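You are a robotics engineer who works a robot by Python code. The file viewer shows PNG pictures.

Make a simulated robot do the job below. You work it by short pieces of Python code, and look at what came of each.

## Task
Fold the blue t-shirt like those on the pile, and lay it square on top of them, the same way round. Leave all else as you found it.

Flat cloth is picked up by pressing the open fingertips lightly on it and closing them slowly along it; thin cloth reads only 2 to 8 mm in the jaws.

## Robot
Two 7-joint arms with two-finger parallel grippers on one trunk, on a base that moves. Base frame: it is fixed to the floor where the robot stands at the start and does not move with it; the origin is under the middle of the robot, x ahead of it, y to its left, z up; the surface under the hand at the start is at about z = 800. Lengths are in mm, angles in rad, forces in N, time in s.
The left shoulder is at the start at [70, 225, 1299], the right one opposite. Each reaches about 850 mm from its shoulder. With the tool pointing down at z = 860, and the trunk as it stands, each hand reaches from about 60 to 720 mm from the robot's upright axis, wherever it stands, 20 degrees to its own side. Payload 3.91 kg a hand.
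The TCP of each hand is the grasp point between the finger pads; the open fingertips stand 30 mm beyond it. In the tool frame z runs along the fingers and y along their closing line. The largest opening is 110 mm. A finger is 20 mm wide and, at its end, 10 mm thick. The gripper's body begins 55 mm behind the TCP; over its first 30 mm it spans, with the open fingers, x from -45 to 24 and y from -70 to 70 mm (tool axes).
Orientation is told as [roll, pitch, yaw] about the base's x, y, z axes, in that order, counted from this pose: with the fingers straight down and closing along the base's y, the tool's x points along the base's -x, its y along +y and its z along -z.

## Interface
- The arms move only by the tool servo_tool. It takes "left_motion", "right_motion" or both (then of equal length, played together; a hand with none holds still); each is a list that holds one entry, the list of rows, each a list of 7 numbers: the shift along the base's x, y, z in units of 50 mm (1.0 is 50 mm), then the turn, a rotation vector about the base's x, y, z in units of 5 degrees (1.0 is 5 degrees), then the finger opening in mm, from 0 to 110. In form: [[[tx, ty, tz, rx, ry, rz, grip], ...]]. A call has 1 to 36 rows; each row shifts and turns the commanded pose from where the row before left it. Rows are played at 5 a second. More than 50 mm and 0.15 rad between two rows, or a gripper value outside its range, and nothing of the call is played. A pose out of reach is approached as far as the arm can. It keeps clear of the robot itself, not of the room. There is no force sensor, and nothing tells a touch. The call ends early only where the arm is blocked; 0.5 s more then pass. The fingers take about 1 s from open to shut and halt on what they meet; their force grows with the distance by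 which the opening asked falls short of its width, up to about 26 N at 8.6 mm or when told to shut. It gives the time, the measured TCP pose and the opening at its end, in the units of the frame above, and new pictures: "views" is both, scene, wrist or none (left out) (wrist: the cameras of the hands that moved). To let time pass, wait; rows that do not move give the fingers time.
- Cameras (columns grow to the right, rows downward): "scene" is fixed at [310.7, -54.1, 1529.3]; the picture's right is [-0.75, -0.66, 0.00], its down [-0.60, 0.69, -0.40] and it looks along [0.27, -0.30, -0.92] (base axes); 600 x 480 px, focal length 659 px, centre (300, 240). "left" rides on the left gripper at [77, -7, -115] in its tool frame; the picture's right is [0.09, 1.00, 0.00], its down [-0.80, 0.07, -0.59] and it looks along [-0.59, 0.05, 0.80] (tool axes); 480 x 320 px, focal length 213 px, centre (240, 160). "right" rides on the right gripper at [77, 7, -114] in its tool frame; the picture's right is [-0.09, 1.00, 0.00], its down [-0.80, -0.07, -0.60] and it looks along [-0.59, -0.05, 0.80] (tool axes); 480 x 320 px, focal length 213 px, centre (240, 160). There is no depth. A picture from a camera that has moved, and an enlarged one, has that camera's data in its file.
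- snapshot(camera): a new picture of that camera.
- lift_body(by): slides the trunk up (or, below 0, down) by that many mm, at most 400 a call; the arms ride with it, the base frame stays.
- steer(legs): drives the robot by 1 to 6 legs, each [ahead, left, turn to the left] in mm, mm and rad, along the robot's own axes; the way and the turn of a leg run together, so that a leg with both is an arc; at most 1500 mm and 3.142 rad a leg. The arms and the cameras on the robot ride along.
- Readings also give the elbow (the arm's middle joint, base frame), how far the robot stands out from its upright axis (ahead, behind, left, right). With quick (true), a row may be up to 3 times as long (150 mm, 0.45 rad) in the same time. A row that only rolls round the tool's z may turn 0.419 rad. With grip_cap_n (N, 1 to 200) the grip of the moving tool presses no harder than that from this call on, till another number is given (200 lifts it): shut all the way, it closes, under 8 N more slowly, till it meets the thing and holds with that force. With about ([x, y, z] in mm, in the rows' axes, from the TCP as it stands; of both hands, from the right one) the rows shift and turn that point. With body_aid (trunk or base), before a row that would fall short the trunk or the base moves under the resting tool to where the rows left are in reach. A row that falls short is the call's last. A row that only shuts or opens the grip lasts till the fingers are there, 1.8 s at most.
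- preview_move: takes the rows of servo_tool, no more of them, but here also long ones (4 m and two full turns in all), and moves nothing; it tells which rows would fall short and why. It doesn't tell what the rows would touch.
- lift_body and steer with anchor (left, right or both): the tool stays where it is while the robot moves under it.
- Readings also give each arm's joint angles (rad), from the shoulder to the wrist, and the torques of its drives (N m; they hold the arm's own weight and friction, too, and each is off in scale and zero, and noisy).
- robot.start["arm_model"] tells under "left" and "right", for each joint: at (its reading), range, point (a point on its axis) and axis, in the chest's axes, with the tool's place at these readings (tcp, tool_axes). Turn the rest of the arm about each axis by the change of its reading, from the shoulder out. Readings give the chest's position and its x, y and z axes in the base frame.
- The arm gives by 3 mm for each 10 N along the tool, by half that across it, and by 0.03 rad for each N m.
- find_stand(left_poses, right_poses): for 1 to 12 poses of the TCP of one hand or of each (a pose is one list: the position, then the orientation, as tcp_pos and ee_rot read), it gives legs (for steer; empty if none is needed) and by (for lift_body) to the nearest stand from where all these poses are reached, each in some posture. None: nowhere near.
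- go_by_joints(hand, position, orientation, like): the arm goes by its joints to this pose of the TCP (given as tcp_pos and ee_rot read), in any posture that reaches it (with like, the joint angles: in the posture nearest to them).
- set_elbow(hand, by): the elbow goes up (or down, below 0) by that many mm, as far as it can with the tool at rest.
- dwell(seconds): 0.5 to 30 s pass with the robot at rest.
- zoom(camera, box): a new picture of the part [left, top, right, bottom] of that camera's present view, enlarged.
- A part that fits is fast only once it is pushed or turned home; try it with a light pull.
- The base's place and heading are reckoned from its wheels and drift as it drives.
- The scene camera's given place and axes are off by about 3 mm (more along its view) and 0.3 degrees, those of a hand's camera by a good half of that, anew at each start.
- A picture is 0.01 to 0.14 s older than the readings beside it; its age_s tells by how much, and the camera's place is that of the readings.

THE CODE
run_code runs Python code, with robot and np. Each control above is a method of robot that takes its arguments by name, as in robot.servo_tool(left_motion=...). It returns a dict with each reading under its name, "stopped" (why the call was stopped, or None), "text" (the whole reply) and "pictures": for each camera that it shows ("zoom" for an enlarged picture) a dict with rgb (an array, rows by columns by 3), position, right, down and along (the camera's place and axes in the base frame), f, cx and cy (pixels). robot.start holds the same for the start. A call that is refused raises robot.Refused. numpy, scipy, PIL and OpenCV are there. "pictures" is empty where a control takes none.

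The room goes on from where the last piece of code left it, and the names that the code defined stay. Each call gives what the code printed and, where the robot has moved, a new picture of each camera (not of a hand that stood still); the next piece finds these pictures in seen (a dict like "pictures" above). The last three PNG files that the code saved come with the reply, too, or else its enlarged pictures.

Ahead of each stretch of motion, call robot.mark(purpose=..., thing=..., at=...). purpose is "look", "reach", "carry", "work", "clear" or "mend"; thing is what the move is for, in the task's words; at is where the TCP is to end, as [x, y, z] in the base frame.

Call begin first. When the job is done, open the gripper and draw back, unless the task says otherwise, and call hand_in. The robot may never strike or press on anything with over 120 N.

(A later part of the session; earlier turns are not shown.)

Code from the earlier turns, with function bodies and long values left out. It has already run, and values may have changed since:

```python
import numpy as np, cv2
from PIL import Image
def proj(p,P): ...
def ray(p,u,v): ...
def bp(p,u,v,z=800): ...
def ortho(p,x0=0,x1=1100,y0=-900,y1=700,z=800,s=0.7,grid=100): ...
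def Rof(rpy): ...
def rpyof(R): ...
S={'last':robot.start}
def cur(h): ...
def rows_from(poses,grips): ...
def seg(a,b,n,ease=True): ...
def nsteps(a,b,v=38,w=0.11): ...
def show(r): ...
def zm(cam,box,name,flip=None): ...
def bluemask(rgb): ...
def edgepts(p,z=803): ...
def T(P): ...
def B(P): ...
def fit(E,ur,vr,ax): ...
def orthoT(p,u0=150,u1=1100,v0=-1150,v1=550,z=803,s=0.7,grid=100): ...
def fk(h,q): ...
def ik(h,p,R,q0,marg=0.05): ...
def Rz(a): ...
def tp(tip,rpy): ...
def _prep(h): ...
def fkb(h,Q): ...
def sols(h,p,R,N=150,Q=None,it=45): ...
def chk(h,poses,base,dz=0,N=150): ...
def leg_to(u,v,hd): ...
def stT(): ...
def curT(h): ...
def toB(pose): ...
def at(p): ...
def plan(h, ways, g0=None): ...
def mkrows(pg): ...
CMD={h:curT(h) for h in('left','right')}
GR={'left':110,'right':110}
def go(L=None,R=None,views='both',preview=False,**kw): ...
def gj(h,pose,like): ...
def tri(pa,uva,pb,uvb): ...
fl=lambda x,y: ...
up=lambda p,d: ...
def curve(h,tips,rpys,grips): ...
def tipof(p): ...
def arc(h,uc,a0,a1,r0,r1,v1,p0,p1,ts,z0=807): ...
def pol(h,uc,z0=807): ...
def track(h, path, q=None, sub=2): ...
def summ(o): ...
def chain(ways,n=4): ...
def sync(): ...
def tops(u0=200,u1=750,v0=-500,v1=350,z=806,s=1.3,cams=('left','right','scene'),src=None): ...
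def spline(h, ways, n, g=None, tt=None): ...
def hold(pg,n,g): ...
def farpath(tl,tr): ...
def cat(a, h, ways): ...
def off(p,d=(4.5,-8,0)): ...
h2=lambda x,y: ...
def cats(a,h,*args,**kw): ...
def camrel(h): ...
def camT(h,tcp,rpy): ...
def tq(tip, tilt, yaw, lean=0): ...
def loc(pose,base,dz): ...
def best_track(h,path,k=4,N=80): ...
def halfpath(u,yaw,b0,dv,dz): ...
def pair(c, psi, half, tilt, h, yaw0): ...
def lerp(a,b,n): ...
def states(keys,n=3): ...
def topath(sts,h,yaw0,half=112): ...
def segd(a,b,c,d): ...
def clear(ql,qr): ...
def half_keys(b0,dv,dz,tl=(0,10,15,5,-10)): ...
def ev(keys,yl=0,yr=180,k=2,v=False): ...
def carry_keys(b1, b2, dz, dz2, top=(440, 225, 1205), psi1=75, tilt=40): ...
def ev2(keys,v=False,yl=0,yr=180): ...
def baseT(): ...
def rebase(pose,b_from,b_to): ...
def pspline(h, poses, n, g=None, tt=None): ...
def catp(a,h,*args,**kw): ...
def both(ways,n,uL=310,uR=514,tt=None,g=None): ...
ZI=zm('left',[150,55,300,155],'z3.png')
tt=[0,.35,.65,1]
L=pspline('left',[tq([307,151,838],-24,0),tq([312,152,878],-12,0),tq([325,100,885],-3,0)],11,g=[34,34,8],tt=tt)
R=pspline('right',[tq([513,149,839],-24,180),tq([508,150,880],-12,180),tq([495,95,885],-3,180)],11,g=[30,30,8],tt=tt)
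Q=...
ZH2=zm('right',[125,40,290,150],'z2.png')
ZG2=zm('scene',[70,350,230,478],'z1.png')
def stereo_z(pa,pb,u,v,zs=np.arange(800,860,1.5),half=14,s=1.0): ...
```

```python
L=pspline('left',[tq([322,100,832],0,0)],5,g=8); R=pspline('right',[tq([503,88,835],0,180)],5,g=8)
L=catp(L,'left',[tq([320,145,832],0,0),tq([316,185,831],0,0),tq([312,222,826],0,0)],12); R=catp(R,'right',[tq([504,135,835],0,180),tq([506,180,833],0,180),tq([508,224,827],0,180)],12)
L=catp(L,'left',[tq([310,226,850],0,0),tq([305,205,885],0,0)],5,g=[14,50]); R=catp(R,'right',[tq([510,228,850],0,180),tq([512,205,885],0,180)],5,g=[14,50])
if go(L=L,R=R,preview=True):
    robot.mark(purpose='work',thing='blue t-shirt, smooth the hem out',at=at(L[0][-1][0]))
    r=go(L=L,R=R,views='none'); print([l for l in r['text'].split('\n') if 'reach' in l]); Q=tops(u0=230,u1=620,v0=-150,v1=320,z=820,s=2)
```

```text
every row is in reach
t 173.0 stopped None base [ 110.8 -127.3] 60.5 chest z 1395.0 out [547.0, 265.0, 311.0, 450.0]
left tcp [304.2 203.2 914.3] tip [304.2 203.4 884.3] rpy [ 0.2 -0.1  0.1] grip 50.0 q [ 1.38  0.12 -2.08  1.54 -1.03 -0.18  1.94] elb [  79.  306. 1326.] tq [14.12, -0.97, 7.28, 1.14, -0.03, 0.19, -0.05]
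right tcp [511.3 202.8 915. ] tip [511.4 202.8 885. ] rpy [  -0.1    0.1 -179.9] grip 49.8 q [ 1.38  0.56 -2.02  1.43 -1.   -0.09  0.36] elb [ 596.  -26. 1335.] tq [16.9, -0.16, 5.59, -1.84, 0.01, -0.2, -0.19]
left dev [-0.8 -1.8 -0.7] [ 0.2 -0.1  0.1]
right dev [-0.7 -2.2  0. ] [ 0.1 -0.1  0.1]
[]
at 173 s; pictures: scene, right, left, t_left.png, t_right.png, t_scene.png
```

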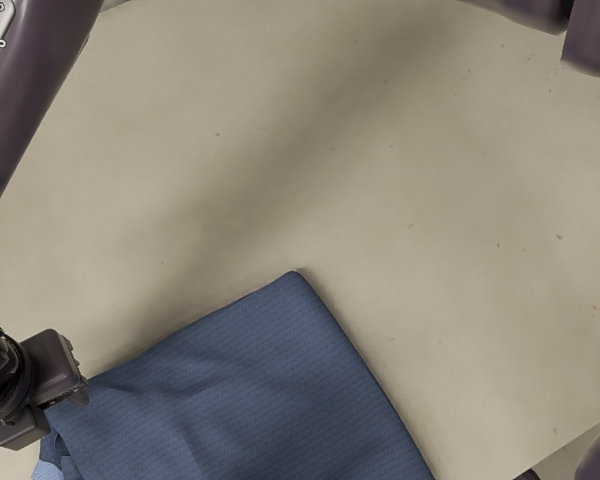

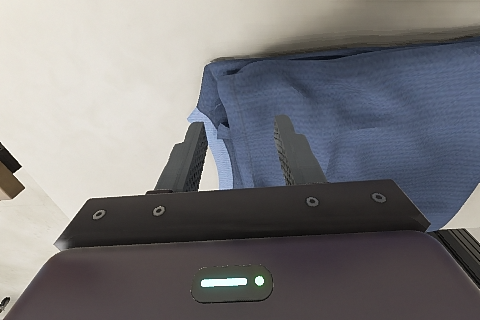

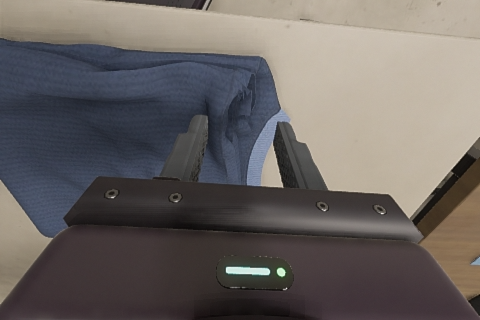

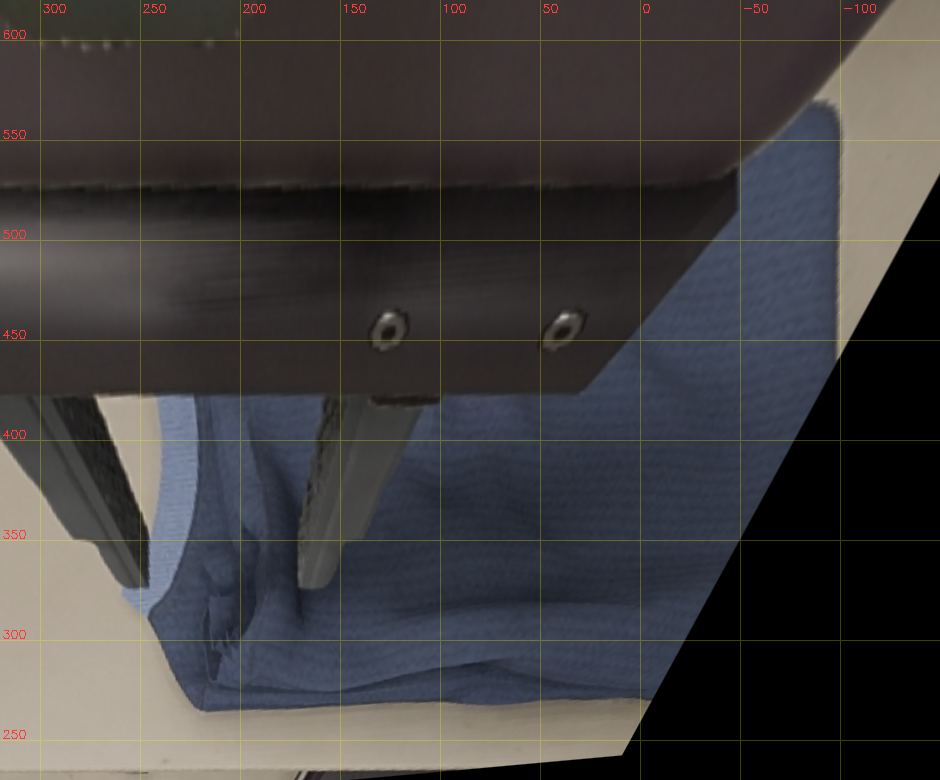

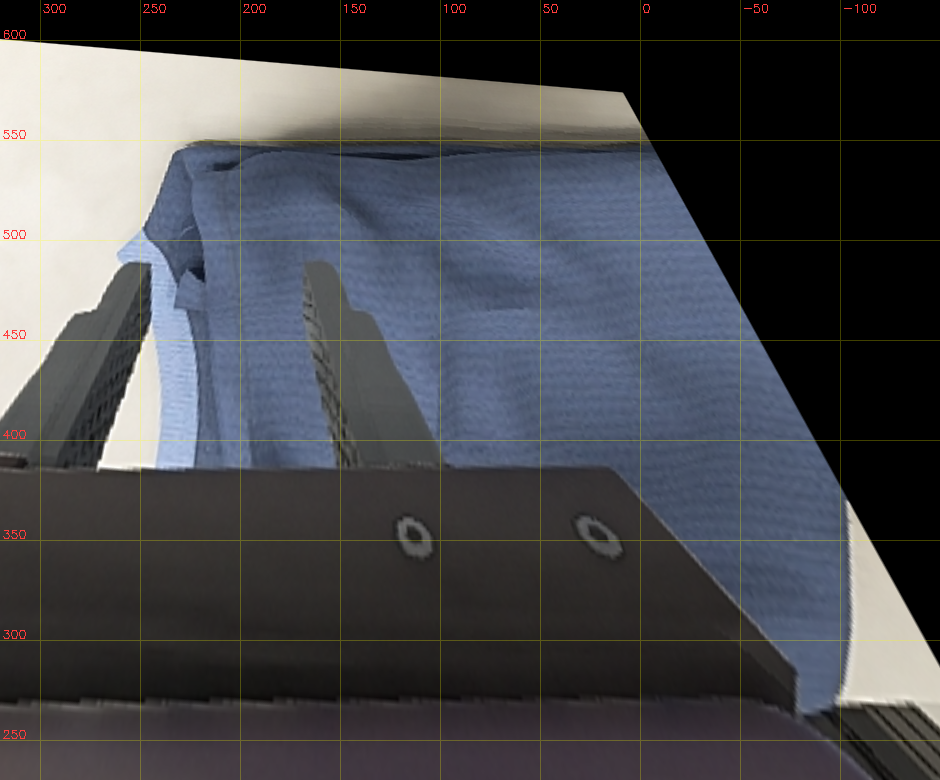

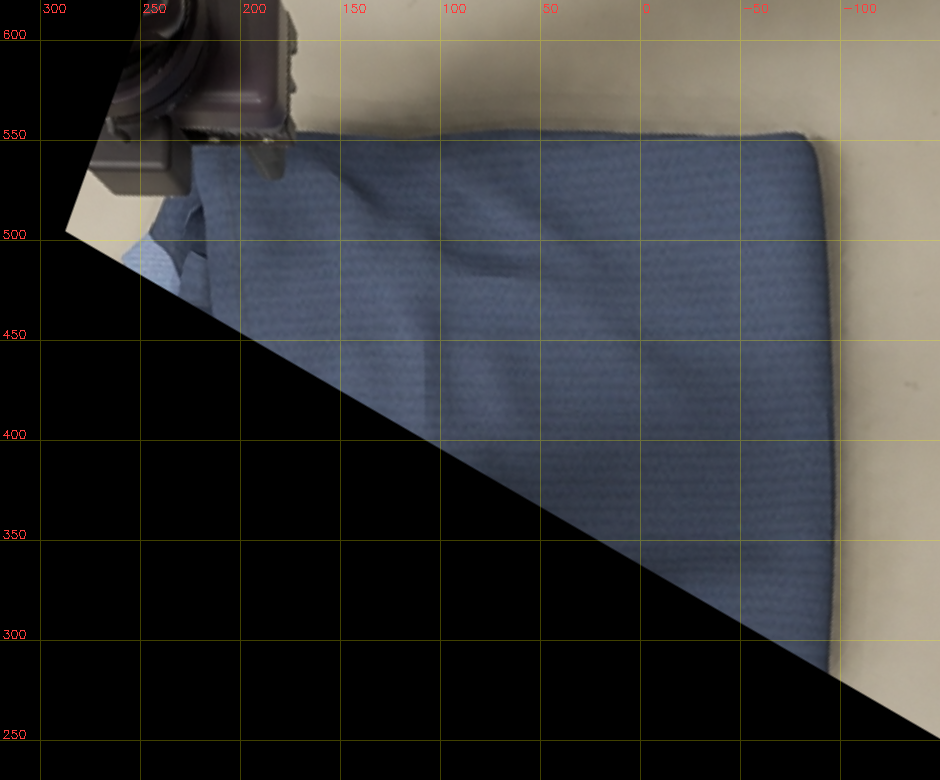

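```python
ZJ=zm('right',[160,40,310,140],'z2.png'); ZK=zm('left',[175,40,325,140],'z3.png')
a=orthoT(ZJ,450,570,140,280,812,5,20); b=orthoT(ZK,250,370,140,280,812,5,20); Image.fromarray(np.hstack([b,a])).save('o1.png')
```

```text
at 173 s; pictures: z2.png, z3.png, o1.png
```

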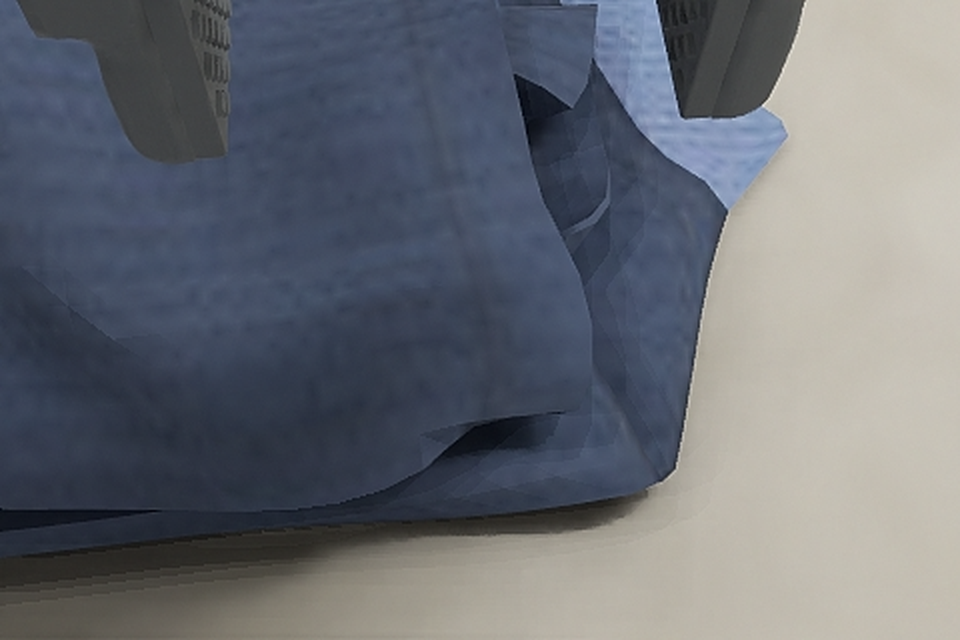

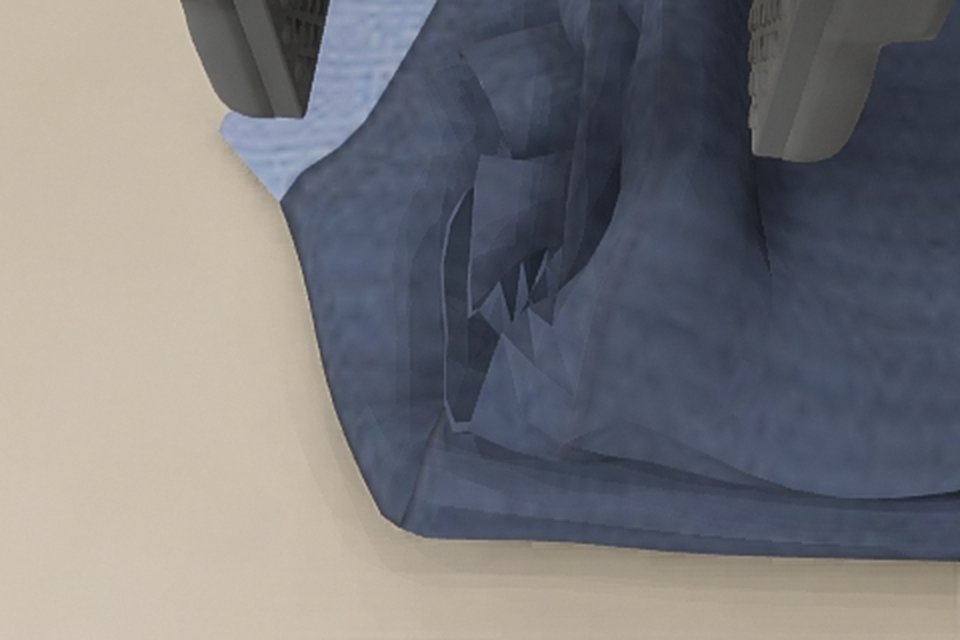

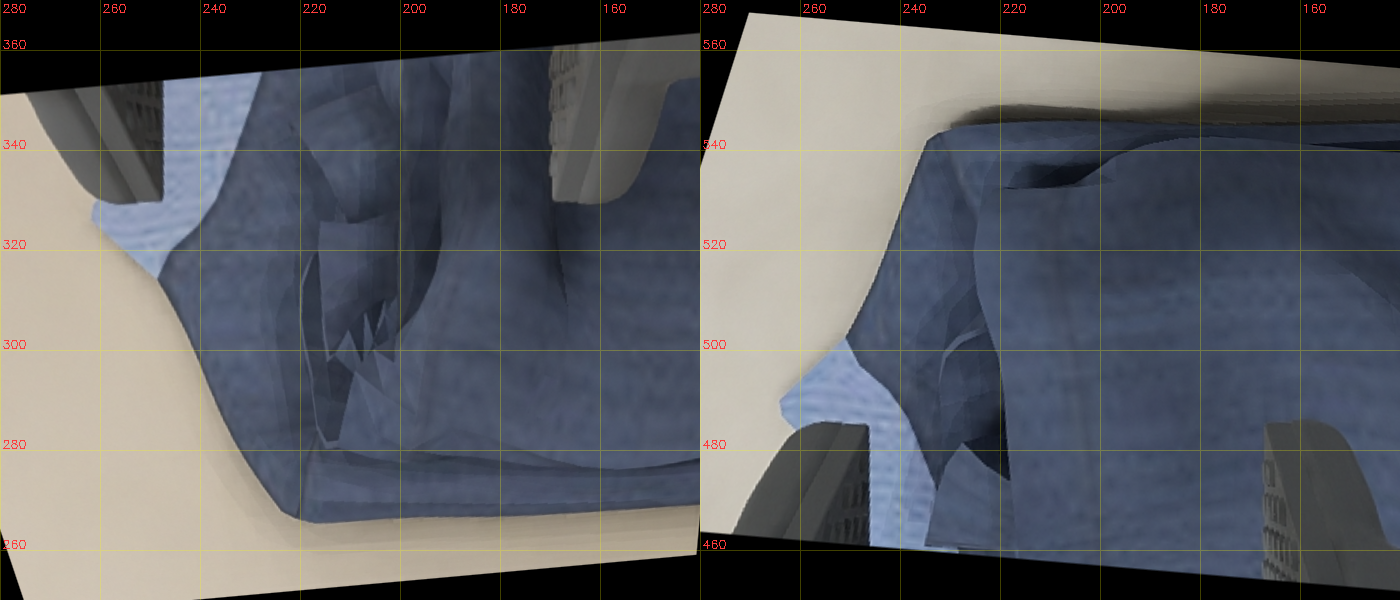

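```python
def pinchpose(u,vin,g,yaw,zo=799.7,dh=8.5):
    t=np.arcsin(min(dh/(g+7),np.sin(np.radians(19))))
    return tq([u,vin+g/2*np.cos(t),zo+(g/2+7)*np.sin(t)],-np.degrees(t),yaw)
GR['left']=50;GR['right']=50
gL=pinchpose(300,177.5,50,0); gR=pinchpose(516,179.5,50,180)
L=pspline('left',[up(gL,[0,2,32]),gL],9,g=[50,50],tt=[0,.45,1]); R=pspline('right',[up(gR,[0,2,32]),gR],9,g=[50,50],tt=[0,.45,1])
gs=np.linspace(50,14,11)[1:]; gc=list(np.linspace(50,14,11)[2:])+[10,5,0,0]
cl=lambda u,vin,yaw:[pinchpose(u,vin,g,yaw) for g in list(gs)+[14]*3]
Lc=([gL]+cl(300,177.5,0),gc); Rc=([gR]+cl(516,179.5,180),gc)
if go(L=(L[0]+Lc[0][1:],L[1]+gc),R=(R[0]+Rc[0][1:],R[1]+gc),preview=True):
    robot.mark(purpose='reach',thing='blue t-shirt, shoulder corners',at=at(gL[0]))
    r=go(L=L,R=R,views='none'); zm('right',[150,55,330,175],'z2.png'); zm('left',[150,55,330,175],'z3.png')
```

```text
every row is in reach
t 175.0 stopped None base [ 110.8 -127.3] 60.5 chest z 1395.1 out [577.0, 265.0, 310.0, 373.0]
left tcp [299.7 205.8 836.2] tip [299.7 201.4 806.5] rpy [-8.5 -0.1 -0. ] grip 50.1 q [ 1.21  0.08 -2.14  1.24 -0.87 -0.03  1.72] elb [  79.  286. 1279.] tq [11.87, -1.35, 5.12, 0.73, 0.22, 0.09, -0.11]
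right tcp [514.5 208.5 836.3] tip [514.5 204.2 806.6] rpy [   8.2    0.1 -179.9] grip 49.8 q [ 1.2   0.29 -2.08  0.94 -1.01  0.07  0.24] elb [ 534.   23. 1282.] tq [14.19, -1.32, 2.5, -2.75, -0.18, -0.19, -0.22]
left dev [-0.3 -0.9  2.1] [ 0.1 -0.1 -0. ]
right dev [-1.5 -0.2  2.2] [ 0.4 -0.1  0.1]
at 175 s; pictures: scene, right, left, z2.png, z3.png
```

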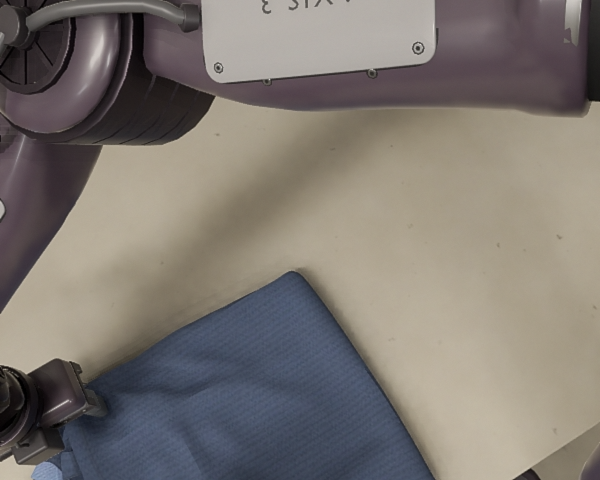

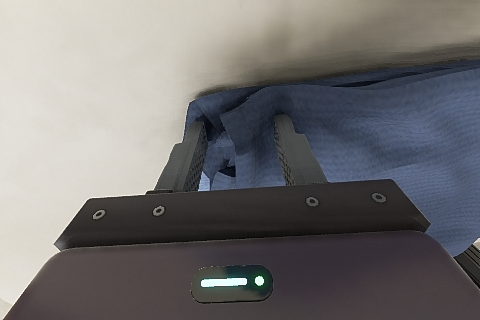

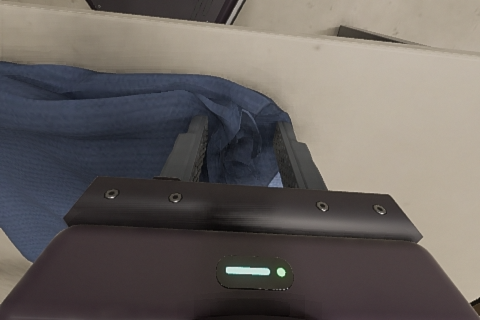

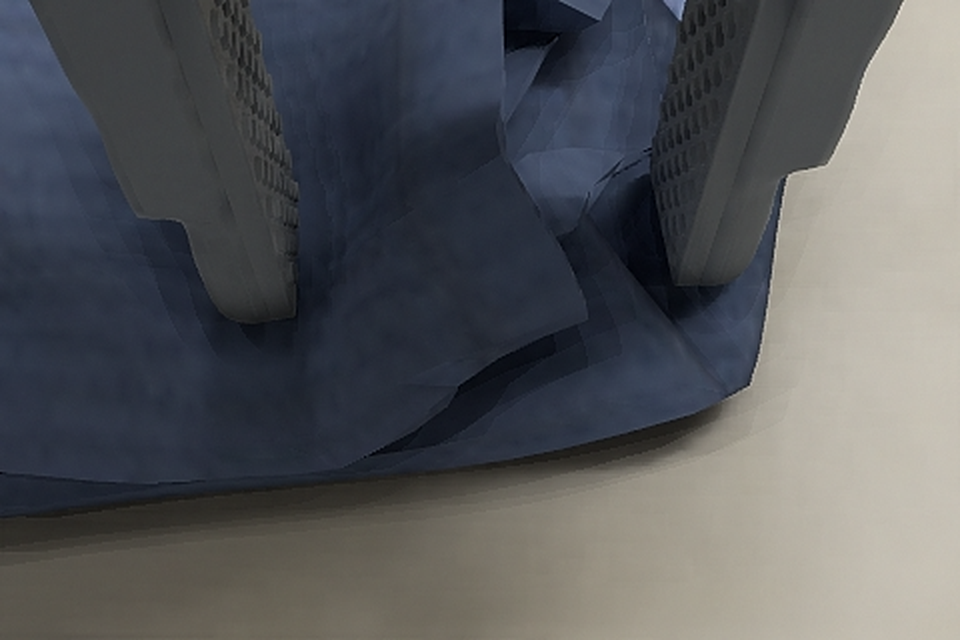

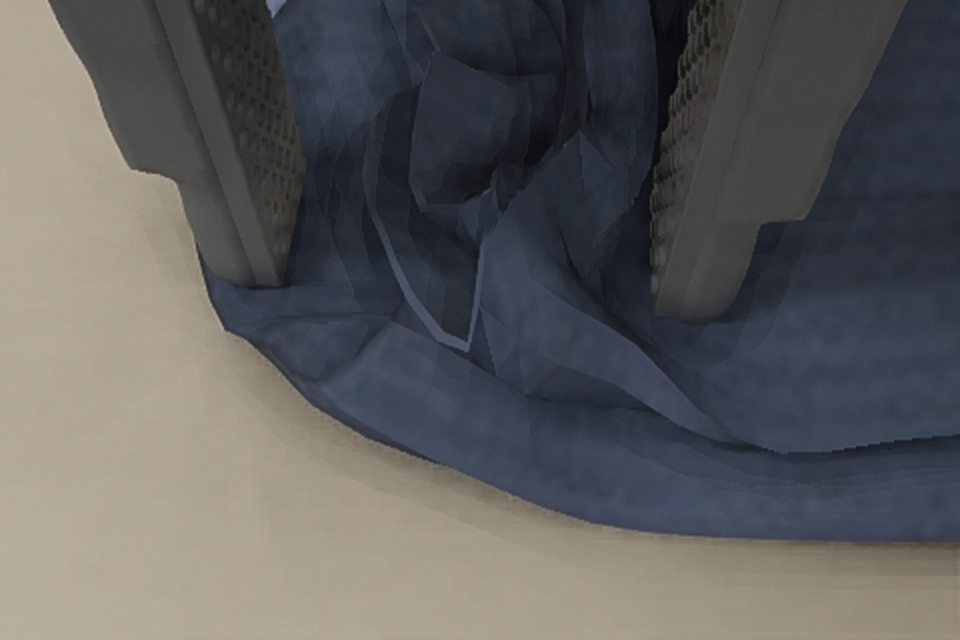

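```python
robot.mark(purpose='work',thing='blue t-shirt, pinch both shoulder corners through all layers',at=at(Lc[0][-1][0]))
r=go(L=Lc,R=Rc,views='none'); print([l for l in r['text'].split('\n') if 'reach' in l]); zm('right',[150,55,330,175],'z2.png'); zm('left',[150,55,330,175],'z3.png')
```

```text
t 178.0 stopped None base [ 110.8 -127.3] 60.5 chest z 1395.7 out [602.0, 265.0, 318.0, 307.0]
left tcp [300.6 195.5 835.8] tip [300.9 185.7 807.4] rpy [-19.   -0.5   0.3] grip 9.1 q [ 1.17  0.1  -2.1   1.16 -0.87  0.17  1.63] elb [  75.  288. 1267.] tq [10.89, -1.75, 4.2, 1.35, -0.19, 0.23, -0.05]
right tcp [515.5 197.6 835.4] tip [515.5 187.8 807.1] rpy [  19.1   -0.1 -179.8] grip 8.3 q [ 1.15  0.07 -2.17  0.58 -1.2   0.28  0.13] elb [ 478.   55. 1263.] tq [13.08, -0.22, 0.39, -3.81, -0.26, -0.35, -0.12]
left dev [0.6 1.6 3.2] [-0.  -0.5  0.3]
right dev [-0.5  1.8  2.8] [-0.1  0.1  0.2]
[]
at 178 s; pictures: scene, right, left, z2.png, z3.png
```

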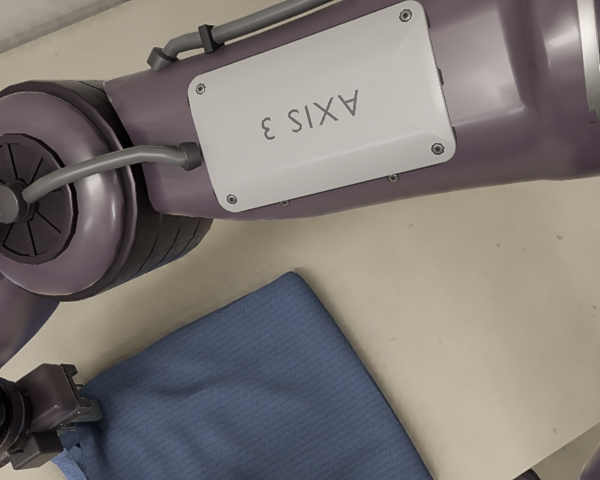

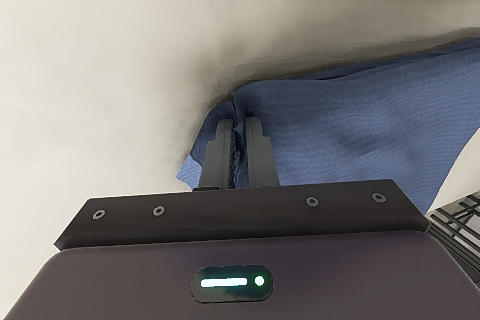

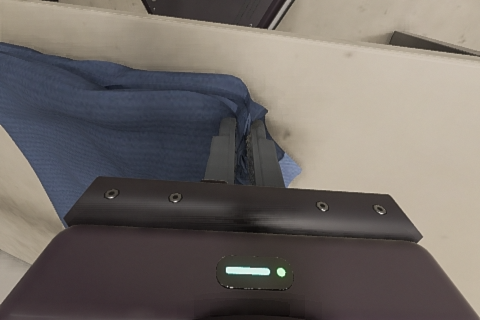

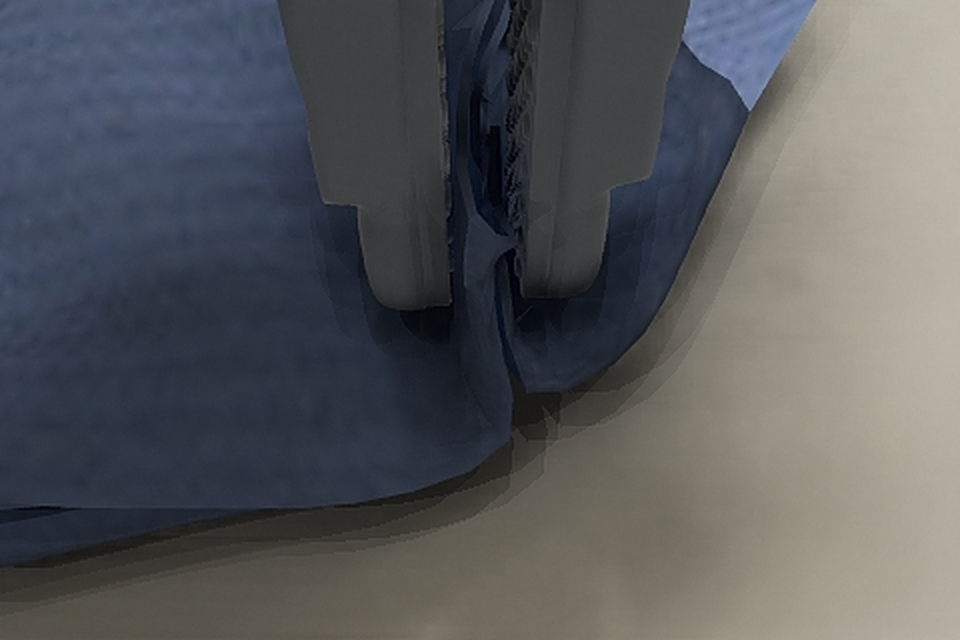

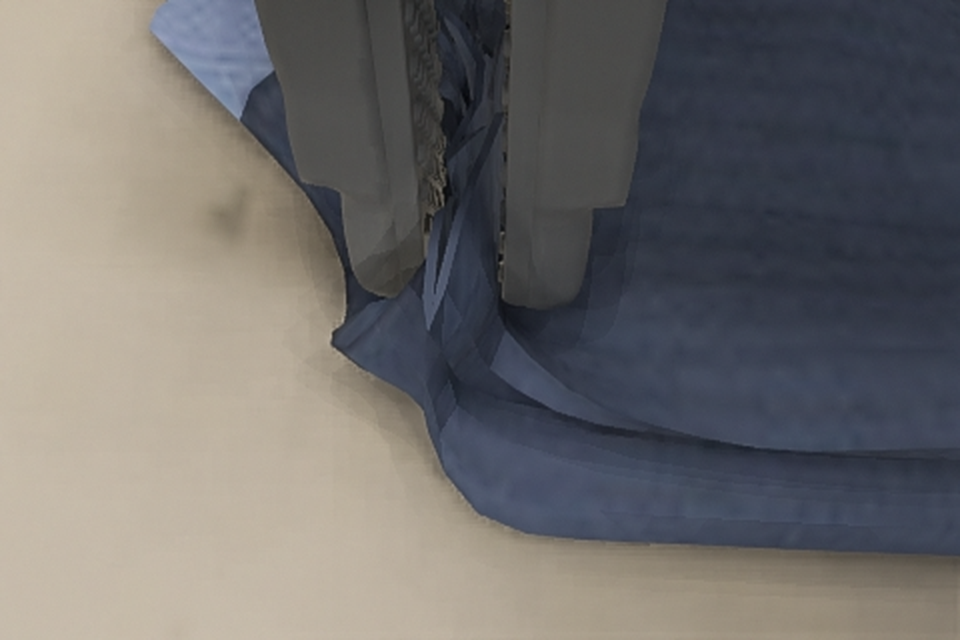

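```python
HALF=108
def pp(s,h): return pair(s[:3],s[3],HALF,s[4],h,0 if h=='left' else 180)
def carry(b2,top=(430,290,1205),psi1=72,tilt=38,t2=40):
    b1=baseT()
    A=[[408,188,900,90,-5],[408,200,1010,90,15],[412,235,1120,87,30],[*top,psi1,tilt]]
    C=[[589,-975,1195,-90,t2],[589,-850,1040,-90,t2],[589,-715,880,-90,t2]]
    out={}
    for h in('left','right'):
        P=[CMD[h]]+[pp(s,h) for s in A]+[rebase(pp(s,h),b2,b1) for s in C]; ps=[P[0]]
        for a,b,n in zip(P[:-1],P[1:],(3,3,3,4,10,4,4)): ps+=seg(a,b,n,False)
        out[h]=(ps,[0]*(len(ps)-1))
    return out
for b2 in((140,-420,-55),(150,-440,-50),(130,-400,-60)):
    o=carry(b2); print(b2); go(L=o['left'],R=o['right'],preview=True)
    for h in o: print(summ(track(h,[(p,baseT(),97) for p in o[h][0]],sub=1)))
```

```text
(140, -420, -55)
right hand would fall short: row 28, 29, 30, 31 (row 28: the arm would meet the robot's body; short by 53.0 mm and 0.0 rad; the last pose is in reach with the trunk moved by -50.0 mm; with body_aid the robot looks for a place from which the rows are in reach)
0.51(2) 0.48(5) 0.46(5) 0.43(5) 0.40(5) 0.36(5) 0.32(5) 0.29(2) 0.26(2) 0.24(2) 0.28(2) 0.33(2) 0.35(5) 0.36(5) 0.38(5) 0.41(5) 0.44(5) 0.48(5) 0.53(5) 0.58(5) 0.62(5) 0.66(5) 0.68(5) 0.69(5) 0.73(5) 0.78(5) 0.81(3) 0.83(3) 0.85(3) 0.86(3) 0.87(3) 0.88(3)
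0.29(5) 0.34(5) 0.38(5) 0.40(5) 0.44(5) 0.46(5) 0.49(5) 0.49(5) 0.46(4) 0.41(4) 0.39(4) 0.38(4) 0.37(4) 0.36(4) 0.41(4) 0.40(5) 0.39(5) 0.37(5) 0.35(5) 0.33(5) 0.31(5) 0.27(5) 0.23(5) 0.18(5) 0.16(2) 0.11(2) 0.06(2) 0.01(2) 0.00(2)!22 0.00(2)!49 0.00(2)!76 0.00(2)!90
(150, -440, -50)
right hand would fall short: row 28, 29, 30, 31 (row 28: the arm would meet the robot's body; short by 12.0 mm and 0.0 rad; another posture of the arm reaches the last pose; with body_aid the robot looks for a place from which the rows are in reach)
0.51(2) 0.48(5) 0.46(5) 0.43(5) 0.40(5) 0.36(5) 0.32(5) 0.29(2) 0.26(2) 0.24(2) 0.28(2) 0.33(2) 0.35(5) 0.36(5) 0.38(5) 0.41(5) 0.45(5) 0.49(5) 0.54(5) 0.59(5) 0.63(5) 0.67(5) 0.69(5) 0.70(5) 0.74(5) 0.78(5) 0.80(3) 0.82(3) 0.84(3) 0.85(3) 0.86(3) 0.88(3)
0.29(5) 0.34(5) 0.38(5) 0.40(5) 0.44(5) 0.46(5) 0.49(5) 0.49(5) 0.46(4) 0.41(4) 0.39(4) 0.38(4) 0.37(4) 0.36(4) 0.40(4) 0.39(5) 0.37(5) 0.35(5) 0.33(5) 0.31(5) 0.29(5) 0.27(5) 0.23(5) 0.19(5) 0.19(5) 0.17(5) 0.12(2) 0.06(2) 0.00(2) 0.00(2)!27 0.00(2)!55 0.00(2)!84
(130, -400, -60)
right hand would fall short: row 27, 28, 29, 30, 31 (row 27: the arm would meet the robot's body; short by 52.0 mm and 0.0 rad; no clear posture reaches the last pose from here; it does with the base 71.0 mm ahead and 71.0 to the left; it does with the tool turned by [0.192, 0.035, 0.175] rad about the base axes; with body_aid the robot looks for a place from which the rows are in reach)
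0.51(2) 0.48(5) 0.46(5) 0.43(5) 0.40(5) 0.36(5) 0.32(5) 0.29(2) 0.26(2) 0.24(2) 0.28(2) 0.33(2) 0.35(5) 0.36(5) 0.38(5) 0.40(5) 0.44(5) 0.48(5) 0.52(5) 0.57(5) 0.61(5) 0.65(5) 0.67(5) 0.68(5) 0.72(5) 0.78(5) 0.82(3) 0.84(3) 0.86(3) 0.87(3) 0.88(3) 0.89(3)
0.29(5) 0.34(5) 0.38(5) 0.40(5) 0.44(5) 0.46(5) 0.49(5) 0.49(5) 0.46(4) 0.41(4) 0.39(4) 0.38(4) 0.37(4) 0.36(4) 0.42(5) 0.41(5) 0.40(5) 0.39(5) 0.37(5) 0.35(5) 0.31(5) 0.27(5) 0.19(2) 0.05(2) 0.05(2) 0.02(2) 0.00(2)!7 0.00(2)!29 0.00(2)!54 0.00(2)!75 0.00(2)!79 0.00(2)!60
at 178 s; pictures: scene
```

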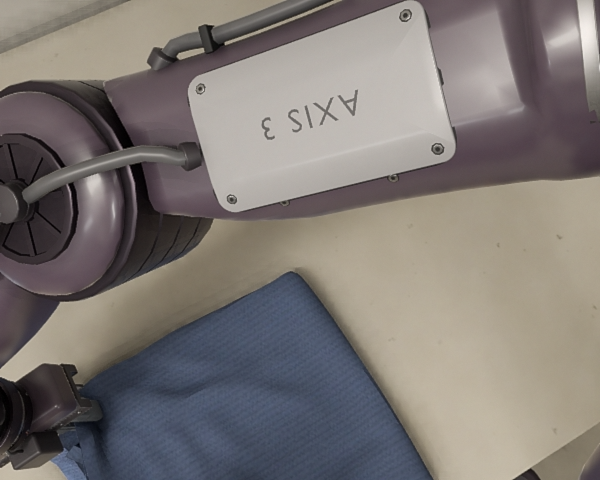

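```python
for b2,t2 in(((170,-440,-40),40),((175,-400,-42),40),((175,-480,-35),40),((180,-420,-30),40),((175,-440,-45),32)):
    o=carry(b2,t2=t2); print(b2,t2); go(L=o['left'],R=o['right'],preview=True)
    for h in o: print(summ(track(h,[(p,baseT(),97) for p in o[h][0]],sub=1)[13:]))
```

```text
(170, -440, -40) 40
right hand would fall short: row 30, 31 (row 30: the arm would meet the robot's body; short by 14.0 mm and 0.0 rad; no clear posture reaches the last pose from here; it does with the base 100.0 mm ahead and 0.0 to the left; with body_aid the robot looks for a place from which the rows are in reach)
0.36(5) 0.39(5) 0.42(5) 0.46(5) 0.50(5) 0.56(5) 0.60(5) 0.65(5) 0.65(2) 0.57(2) 0.44(2) 0.59(2) 0.71(2) 0.80(3) 0.81(3) 0.82(3) 0.84(3) 0.85(3) 0.86(3)
0.36(4) 0.38(4) 0.37(5) 0.34(5) 0.31(5) 0.29(5) 0.26(5) 0.24(5) 0.22(5) 0.20(5) 0.18(5) 0.18(5) 0.18(5) 0.17(5) 0.14(5) 0.10(5) 0.05(5) 0.01(5) 0.00(2)!17
(175, -400, -42) 40
right hand would fall short: row 31 (row 31: the arm would meet the robot's body; short by 14.0 mm and 0.0 rad; the last pose is in reach with the trunk moved by -450.0 mm; with body_aid the robot looks for a place from which the rows are in reach)
0.36(5) 0.38(5) 0.42(5) 0.46(5) 0.50(5) 0.55(5) 0.60(5) 0.64(2) 0.58(2) 0.47(2) 0.27(2) 0.47(2) 0.62(2) 0.73(2) 0.81(3) 0.83(3) 0.84(3) 0.85(3) 0.86(3)
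0.36(4) 0.39(4) 0.37(5) 0.35(5) 0.32(5) 0.30(5) 0.28(5) 0.25(5) 0.23(5) 0.20(5) 0.18(5) 0.18(5) 0.18(5) 0.18(5) 0.16(5) 0.13(5) 0.09(5) 0.05(5) 0.02(5)
(175, -480, -35) 40
right hand would fall short: row 30, 31 (row 30: the arm would meet the robot's body; short by 42.0 mm and 0.0 rad; no clear posture reaches the last pose from here; it does with the base 100.0 mm ahead and 0.0 to the left; it does with the tool turned by [0.384, -0.087, 0.332] rad about the base axes; with body_aid the robot looks for a place from which the rows are in reach)
0.36(5) 0.39(5) 0.42(5) 0.46(5) 0.51(5) 0.56(5) 0.61(5) 0.65(5) 0.64(2) 0.57(2) 0.46(2) 0.60(2) 0.71(2) 0.80(3) 0.81(3) 0.82(3) 0.83(3) 0.84(3) 0.85(3)
0.36(4) 0.36(4) 0.35(5) 0.32(5) 0.29(5) 0.26(5) 0.24(5) 0.22(5) 0.20(5) 0.18(3) 0.15(3) 0.17(3) 0.18(3) 0.16(5) 0.13(5) 0.08(5) 0.03(5) 0.00(2)!6 0.00(2)!32
(180, -420, -30) 40
left hand would fall short: row 23 (row 23: the arm would meet the robot's body; short by 18.0 mm and 0.07 rad; another posture of the arm reaches the last pose; with body_aid the robot looks for a place from which the rows are in reach)
0.36(5) 0.39(5) 0.42(5) 0.46(5) 0.51(5) 0.53(2) 0.50(2) 0.43(2) 0.32(2) 0.14(2) 0.00(2)!38 0.00(2)!63 0.00(2)!167 0.00(2)!892 0.00(1)!1344 0.00(1)!1466 0.00(1)!1454 0.00(2)!1258 0.00(1)!1084
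0.36(4) 0.36(4) 0.34(5) 0.30(5) 0.27(5) 0.23(5) 0.20(5) 0.17(5) 0.15(5) 0.12(5) 0.10(5) 0.11(5) 0.13(5) 0.13(5) 0.13(5) 0.11(5) 0.08(5) 0.05(5) 0.02(5)
(175, -440, -45) 32
right hand would fall short: row 31 (row 31: the arm would meet the robot's body; short by 25.0 mm and 0.0 rad; the last pose is in reach with the trunk moved by -450.0 mm; with body_aid the robot looks for a place from which the rows are in reach)
0.36(5) 0.38(5) 0.41(5) 0.44(5) 0.48(5) 0.51(5) 0.54(5) 0.57(5) 0.59(5) 0.58(2) 0.45(2) 0.62(2) 0.66(5) 0.70(5) 0.74(5) 0.77(3) 0.79(3) 0.81(3) 0.83(3)
0.36(4) 0.39(4) 0.38(5) 0.36(5) 0.34(5) 0.32(5) 0.30(5) 0.29(5) 0.27(5) 0.25(5) 0.23(5) 0.24(5) 0.24(5) 0.23(5) 0.21(5) 0.18(5) 0.13(5) 0.08(2) 0.01(2)
at 178 s; pictures: scene
```

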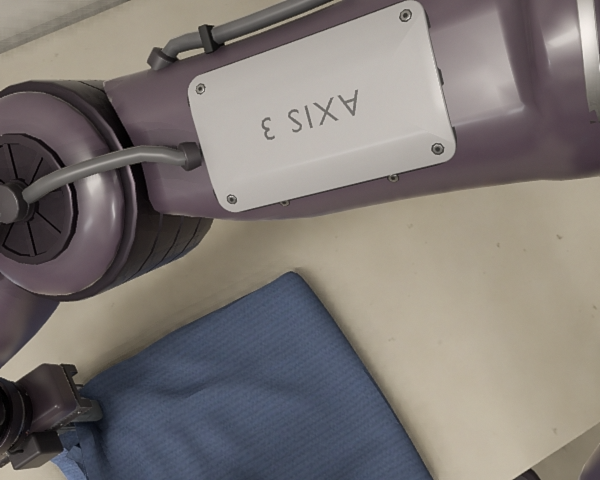

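```python
def carry(b2,dz2,top=(430,290,1205),psi1=72,tilt=40,t1=48,t2=38):
    b1=baseT()
    A=[[408,188,900,90,-5],[408,200,1010,90,15],[412,235,1120,87,30],[*top,psi1,tilt]]
    C=[[589,-975,1185,-90,t1],[589,-850,1030,-90,(t1+t2)/2],[589,-725,880,-90,t2],[589,-780,890,-90,10],[589,-640,875,-90,10]]
    out={}
    for h in('left','right'):
        P=[CMD[h]]+[pp(s,h) for s in A]+[up(rebase(pp(s,h),b2,b1),[0,0,97-dz2]) for s in C]; ps=[P[0]]
        for a,b,n in zip(P[:-1],P[1:],(2,3,3,3,9,4,4,3,3)): ps+=seg(a,b,n,False)
        out[h]=(ps,[0]*(len(ps)-1))
    return out
for b2,dz2 in(((180,-350,-48),97),((180,-350,-55),97),((180,-380,-48),30),((170,-380,-52),-20),((180,-330,-50),40)):
    o=carry(b2,dz2); print(b2,dz2); go(L=o['left'],R=o['right'],preview=True)
    for h in o: print(summ(track(h,[(p,baseT(),97) for p in o[h][0]],sub=1)[15:]))
```

```text
(180, -350, -48) 97
every row is in reach
0.54(3) 0.61(3) 0.69(3) 0.70(2) 0.60(2) 0.42(2) 0.57(2) 0.69(2) 0.78(2) 0.84(3) 0.85(3) 0.86(3) 0.87(3) 0.88(3) 0.86(5) 0.66(5) 0.15(3) 0.56(5) 0.57(5) 0.59(5)
0.34(5) 0.31(5) 0.28(5) 0.25(5) 0.21(5) 0.18(5) 0.17(5) 0.17(5) 0.16(5) 0.15(5) 0.14(5) 0.12(5) 0.11(5) 0.11(5) 0.22(5) 0.31(5) 0.38(5) 0.37(5) 0.34(5) 0.31(5)
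(180, -350, -55) 97
right hand would fall short: row 28 (row 28: the arm would meet the robot's body; short by 21.0 mm and 0.017 rad; the last pose is in reach with the trunk moved by -350.0 mm; with body_aid the robot looks for a place from which the rows are in reach)
0.52(3) 0.59(3) 0.67(3) 0.74(3) 0.78(3) 0.72(2) 0.82(3) 0.84(3) 0.85(3) 0.86(3) 0.87(3) 0.88(3) 0.88(3) 0.89(3) 0.90(5) 0.68(5) 0.51(5) 0.55(5) 0.59(5) 0.62(5)
0.36(5) 0.34(5) 0.31(5) 0.27(5) 0.24(5) 0.19(5) 0.18(5) 0.17(5) 0.16(5) 0.14(5) 0.12(5) 0.10(5) 0.09(2) 0.05(2) 0.20(5) 0.26(5) 0.32(5) 0.31(5) 0.26(2) 0.20(2)
(180, -380, -48) 30
every row is in reach
0.54(5) 0.61(5) 0.67(5) 0.72(5) 0.71(2) 0.59(2) 0.73(2) 0.81(5) 0.82(3) 0.83(3) 0.83(3) 0.84(3) 0.85(3) 0.86(3) 0.77(5) 0.59(5) 0.45(5) 0.50(5) 0.52(5) 0.53(5)
0.32(5) 0.29(5) 0.27(5) 0.24(5) 0.21(5) 0.17(5) 0.17(5) 0.18(5) 0.17(5) 0.16(5) 0.14(5) 0.11(5) 0.07(5) 0.03(2) 0.18(5) 0.29(5) 0.36(5) 0.35(5) 0.32(5) 0.25(2)
(170, -380, -52) -20
right hand would fall short: row 27, 28 (row 27: the arm would meet the robot's body; short by 11.0 mm and 0.0 rad; the last pose is in reach with the trunk moved by -250.0 mm; with body_aid the robot looks for a place from which the rows are in reach)
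0.51(5) 0.57(5) 0.63(5) 0.67(5) 0.70(5) 0.71(2) 0.73(5) 0.75(5) 0.77(5) 0.79(5) 0.81(3) 0.82(3) 0.83(3) 0.84(3) 0.71(5) 0.54(5) 0.42(5) 0.47(5) 0.47(5) 0.47(5)
0.33(5) 0.31(5) 0.28(5) 0.25(5) 0.22(5) 0.17(5) 0.18(5) 0.18(5) 0.18(5) 0.15(2) 0.10(2) 0.05(2) 0.01(2) 0.00(2)!15 0.12(2) 0.26(2) 0.35(5) 0.32(2) 0.24(2) 0.16(2)
(180, -330, -50) 40
every row is in reach
0.55(5) 0.62(5) 0.68(5) 0.69(2) 0.58(2) 0.35(2) 0.56(2) 0.69(2) 0.80(2) 0.82(3) 0.84(3) 0.85(3) 0.86(3) 0.86(3) 0.78(5) 0.59(5) 0.25(4) 0.45(5) 0.51(5) 0.53(5)
0.34(5) 0.31(5) 0.29(5) 0.26(5) 0.22(5) 0.18(5) 0.18(5) 0.18(5) 0.18(5) 0.17(5) 0.16(5) 0.14(5) 0.12(5) 0.10(5) 0.21(5) 0.31(5) 0.37(5) 0.36(5) 0.34(5) 0.31(2)
at 178 s; pictures: scene
```

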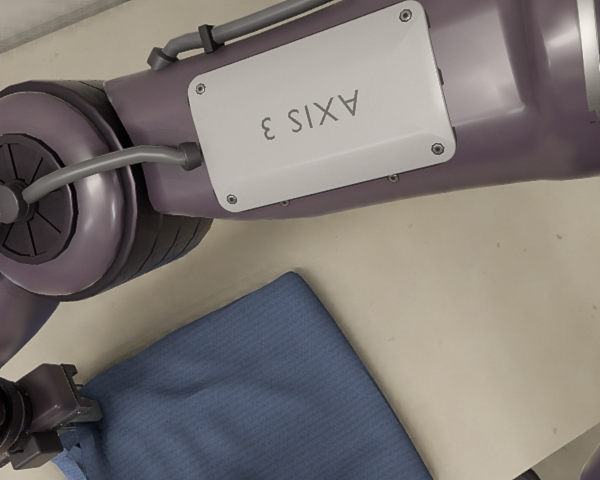

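```python
def pboth(sts,n,g=None,tt=None): return pspline('left',[pp(s,'left') for s in sts],n,g=g,tt=tt),pspline('right',[pp(s,'right') for s in sts],n,g=g,tt=tt)
L,R=pboth([[408,180,870,90,-12],[408,180,960,90,5]],9)
if go(L=L,R=R,preview=True):
    robot.mark(purpose='carry',thing='folded blue t-shirt',at=at(L[0][-1][0]))
    r=go(L=L,R=R,views='none'); print([l for l in r['text'].split('\n') if 'reach' in l]); zm('right',[120,10,420,210],'z2.png'); zm('left',[60,10,360,210],'z3.png')
```

```text
every row is in reach
t 180.6 stopped None base [ 110.8 -127.3] 60.5 chest z 1394.4 out [521.0, 265.0, 301.0, 504.0]
left tcp [299.8 176.6 987.9] tip [299.9 179.3 958. ] rpy [ 5.2 -0.1  0.3] grip 7.7 q [ 1.51  0.1  -1.99  1.78 -1.21 -0.22  2.19] elb [  89.  309. 1367.] tq [14.08, 0.35, 7.81, 0.94, -0.33, 0.19, -0.09]
right tcp [517.2 176.  990.3] tip [517.3 178.6 960.4] rpy [  -4.9    0.3 -179.7] grip 7.3 q [ 1.5   0.79 -1.96  1.76 -1.08 -0.17  0.41] elb [ 627.  -84. 1369.] tq [14.91, -0.79, 6.58, -2.11, 0.02, -0.26, -0.21]
left dev [-0.2 -0.8 -2. ] [ 0.2 -0.1  0.3]
right dev [ 1.2 -1.3  0.4] [-0.1 -0.3  0.3]
[]
at 181 s; pictures: scene, right, left, z2.png, z3.png
```

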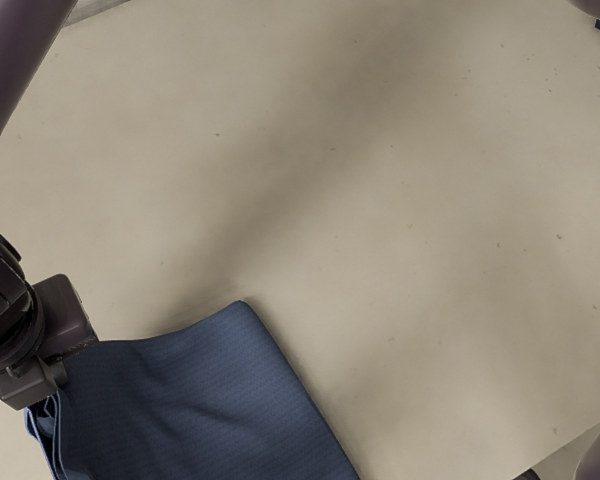

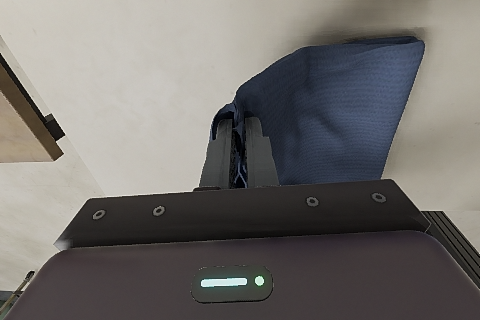

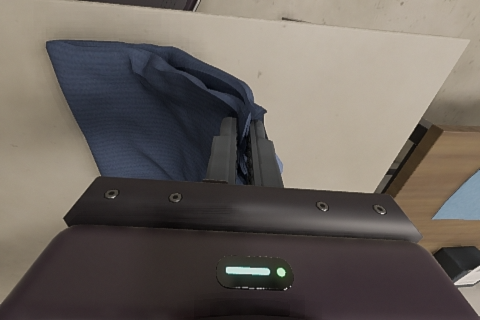

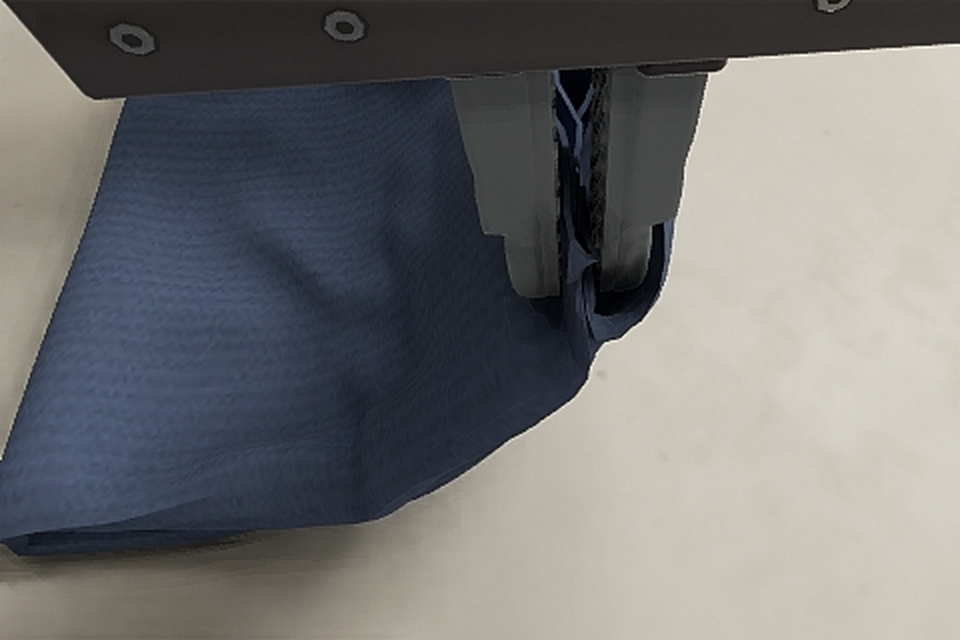

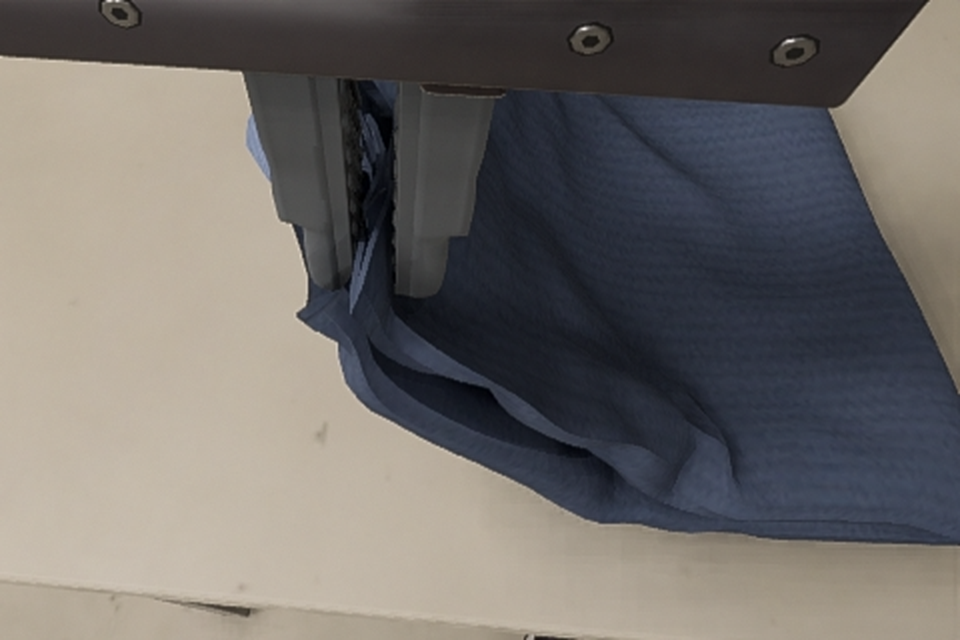

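```python
L,R=pboth([[408,190,1040,90,20],[412,230,1130,88,32],[430,290,1205,74,40]],15)
if go(L=L,R=R,preview=True):
    robot.mark(purpose='carry',thing='folded blue t-shirt',at=at([697,-975,1205]))
    r=go(L=L,R=R,views='wrist'); short=[l for l in r['text'].split('\n') if 'reach' in l]; print(short)
    Image.fromarray(np.hstack([r['pictures'][c]['rgb'][::-1,::-1] for c in('left','right')])).save('z1.png')
    ez=max(r['left_elbow'][2],0); print('elbow',ez)
    if not short and min(r['left_grip_width'],r['right_grip_width'])>4.5 and ez<1440:
        r=robot.steer(legs=[leg_to(167,-355,-48)]); S['last']=r; stT(); sync()
```

```text
every row is in reach
t 184.7 stopped None base [ 110.8 -127.3] 60.5 chest z 1394.7 out [558.0, 265.0, 291.0, 546.0]
left tcp [ 321.3  300.4 1227.5] tip [ 326.6  319.  1204.6] rpy [ 40.2   0.1 -16.1] grip 7.3 q [ 2.39  0.02 -2.13  2.05 -1.16 -0.07  2.15] elb [  66.  225. 1606.] tq [12.49, 5.05, 5.15, -3.5, -1.11, -0.42, -0.06]
right tcp [ 528.5  240.2 1227.3] tip [ 533.8  258.7 1204.3] rpy [-39.9   0.  164. ] grip 6.8 q [ 1.82  1.06 -1.68  2.16 -1.12 -0.38  0.8 ] elb [ 641. -165. 1434.] tq [13.06, -2.61, 7.43, -3.87, 0.78, -0.83, -0.08]
left dev [ 0.4 -0.9 -0.5] [ 0.2  0.  -0.1]
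right dev [-0.  -1.5 -0.7] [-0.1  0.  -0. ]
[]
elbow 1605.6
at 185 s; pictures: scene, right, left, z1.png
```

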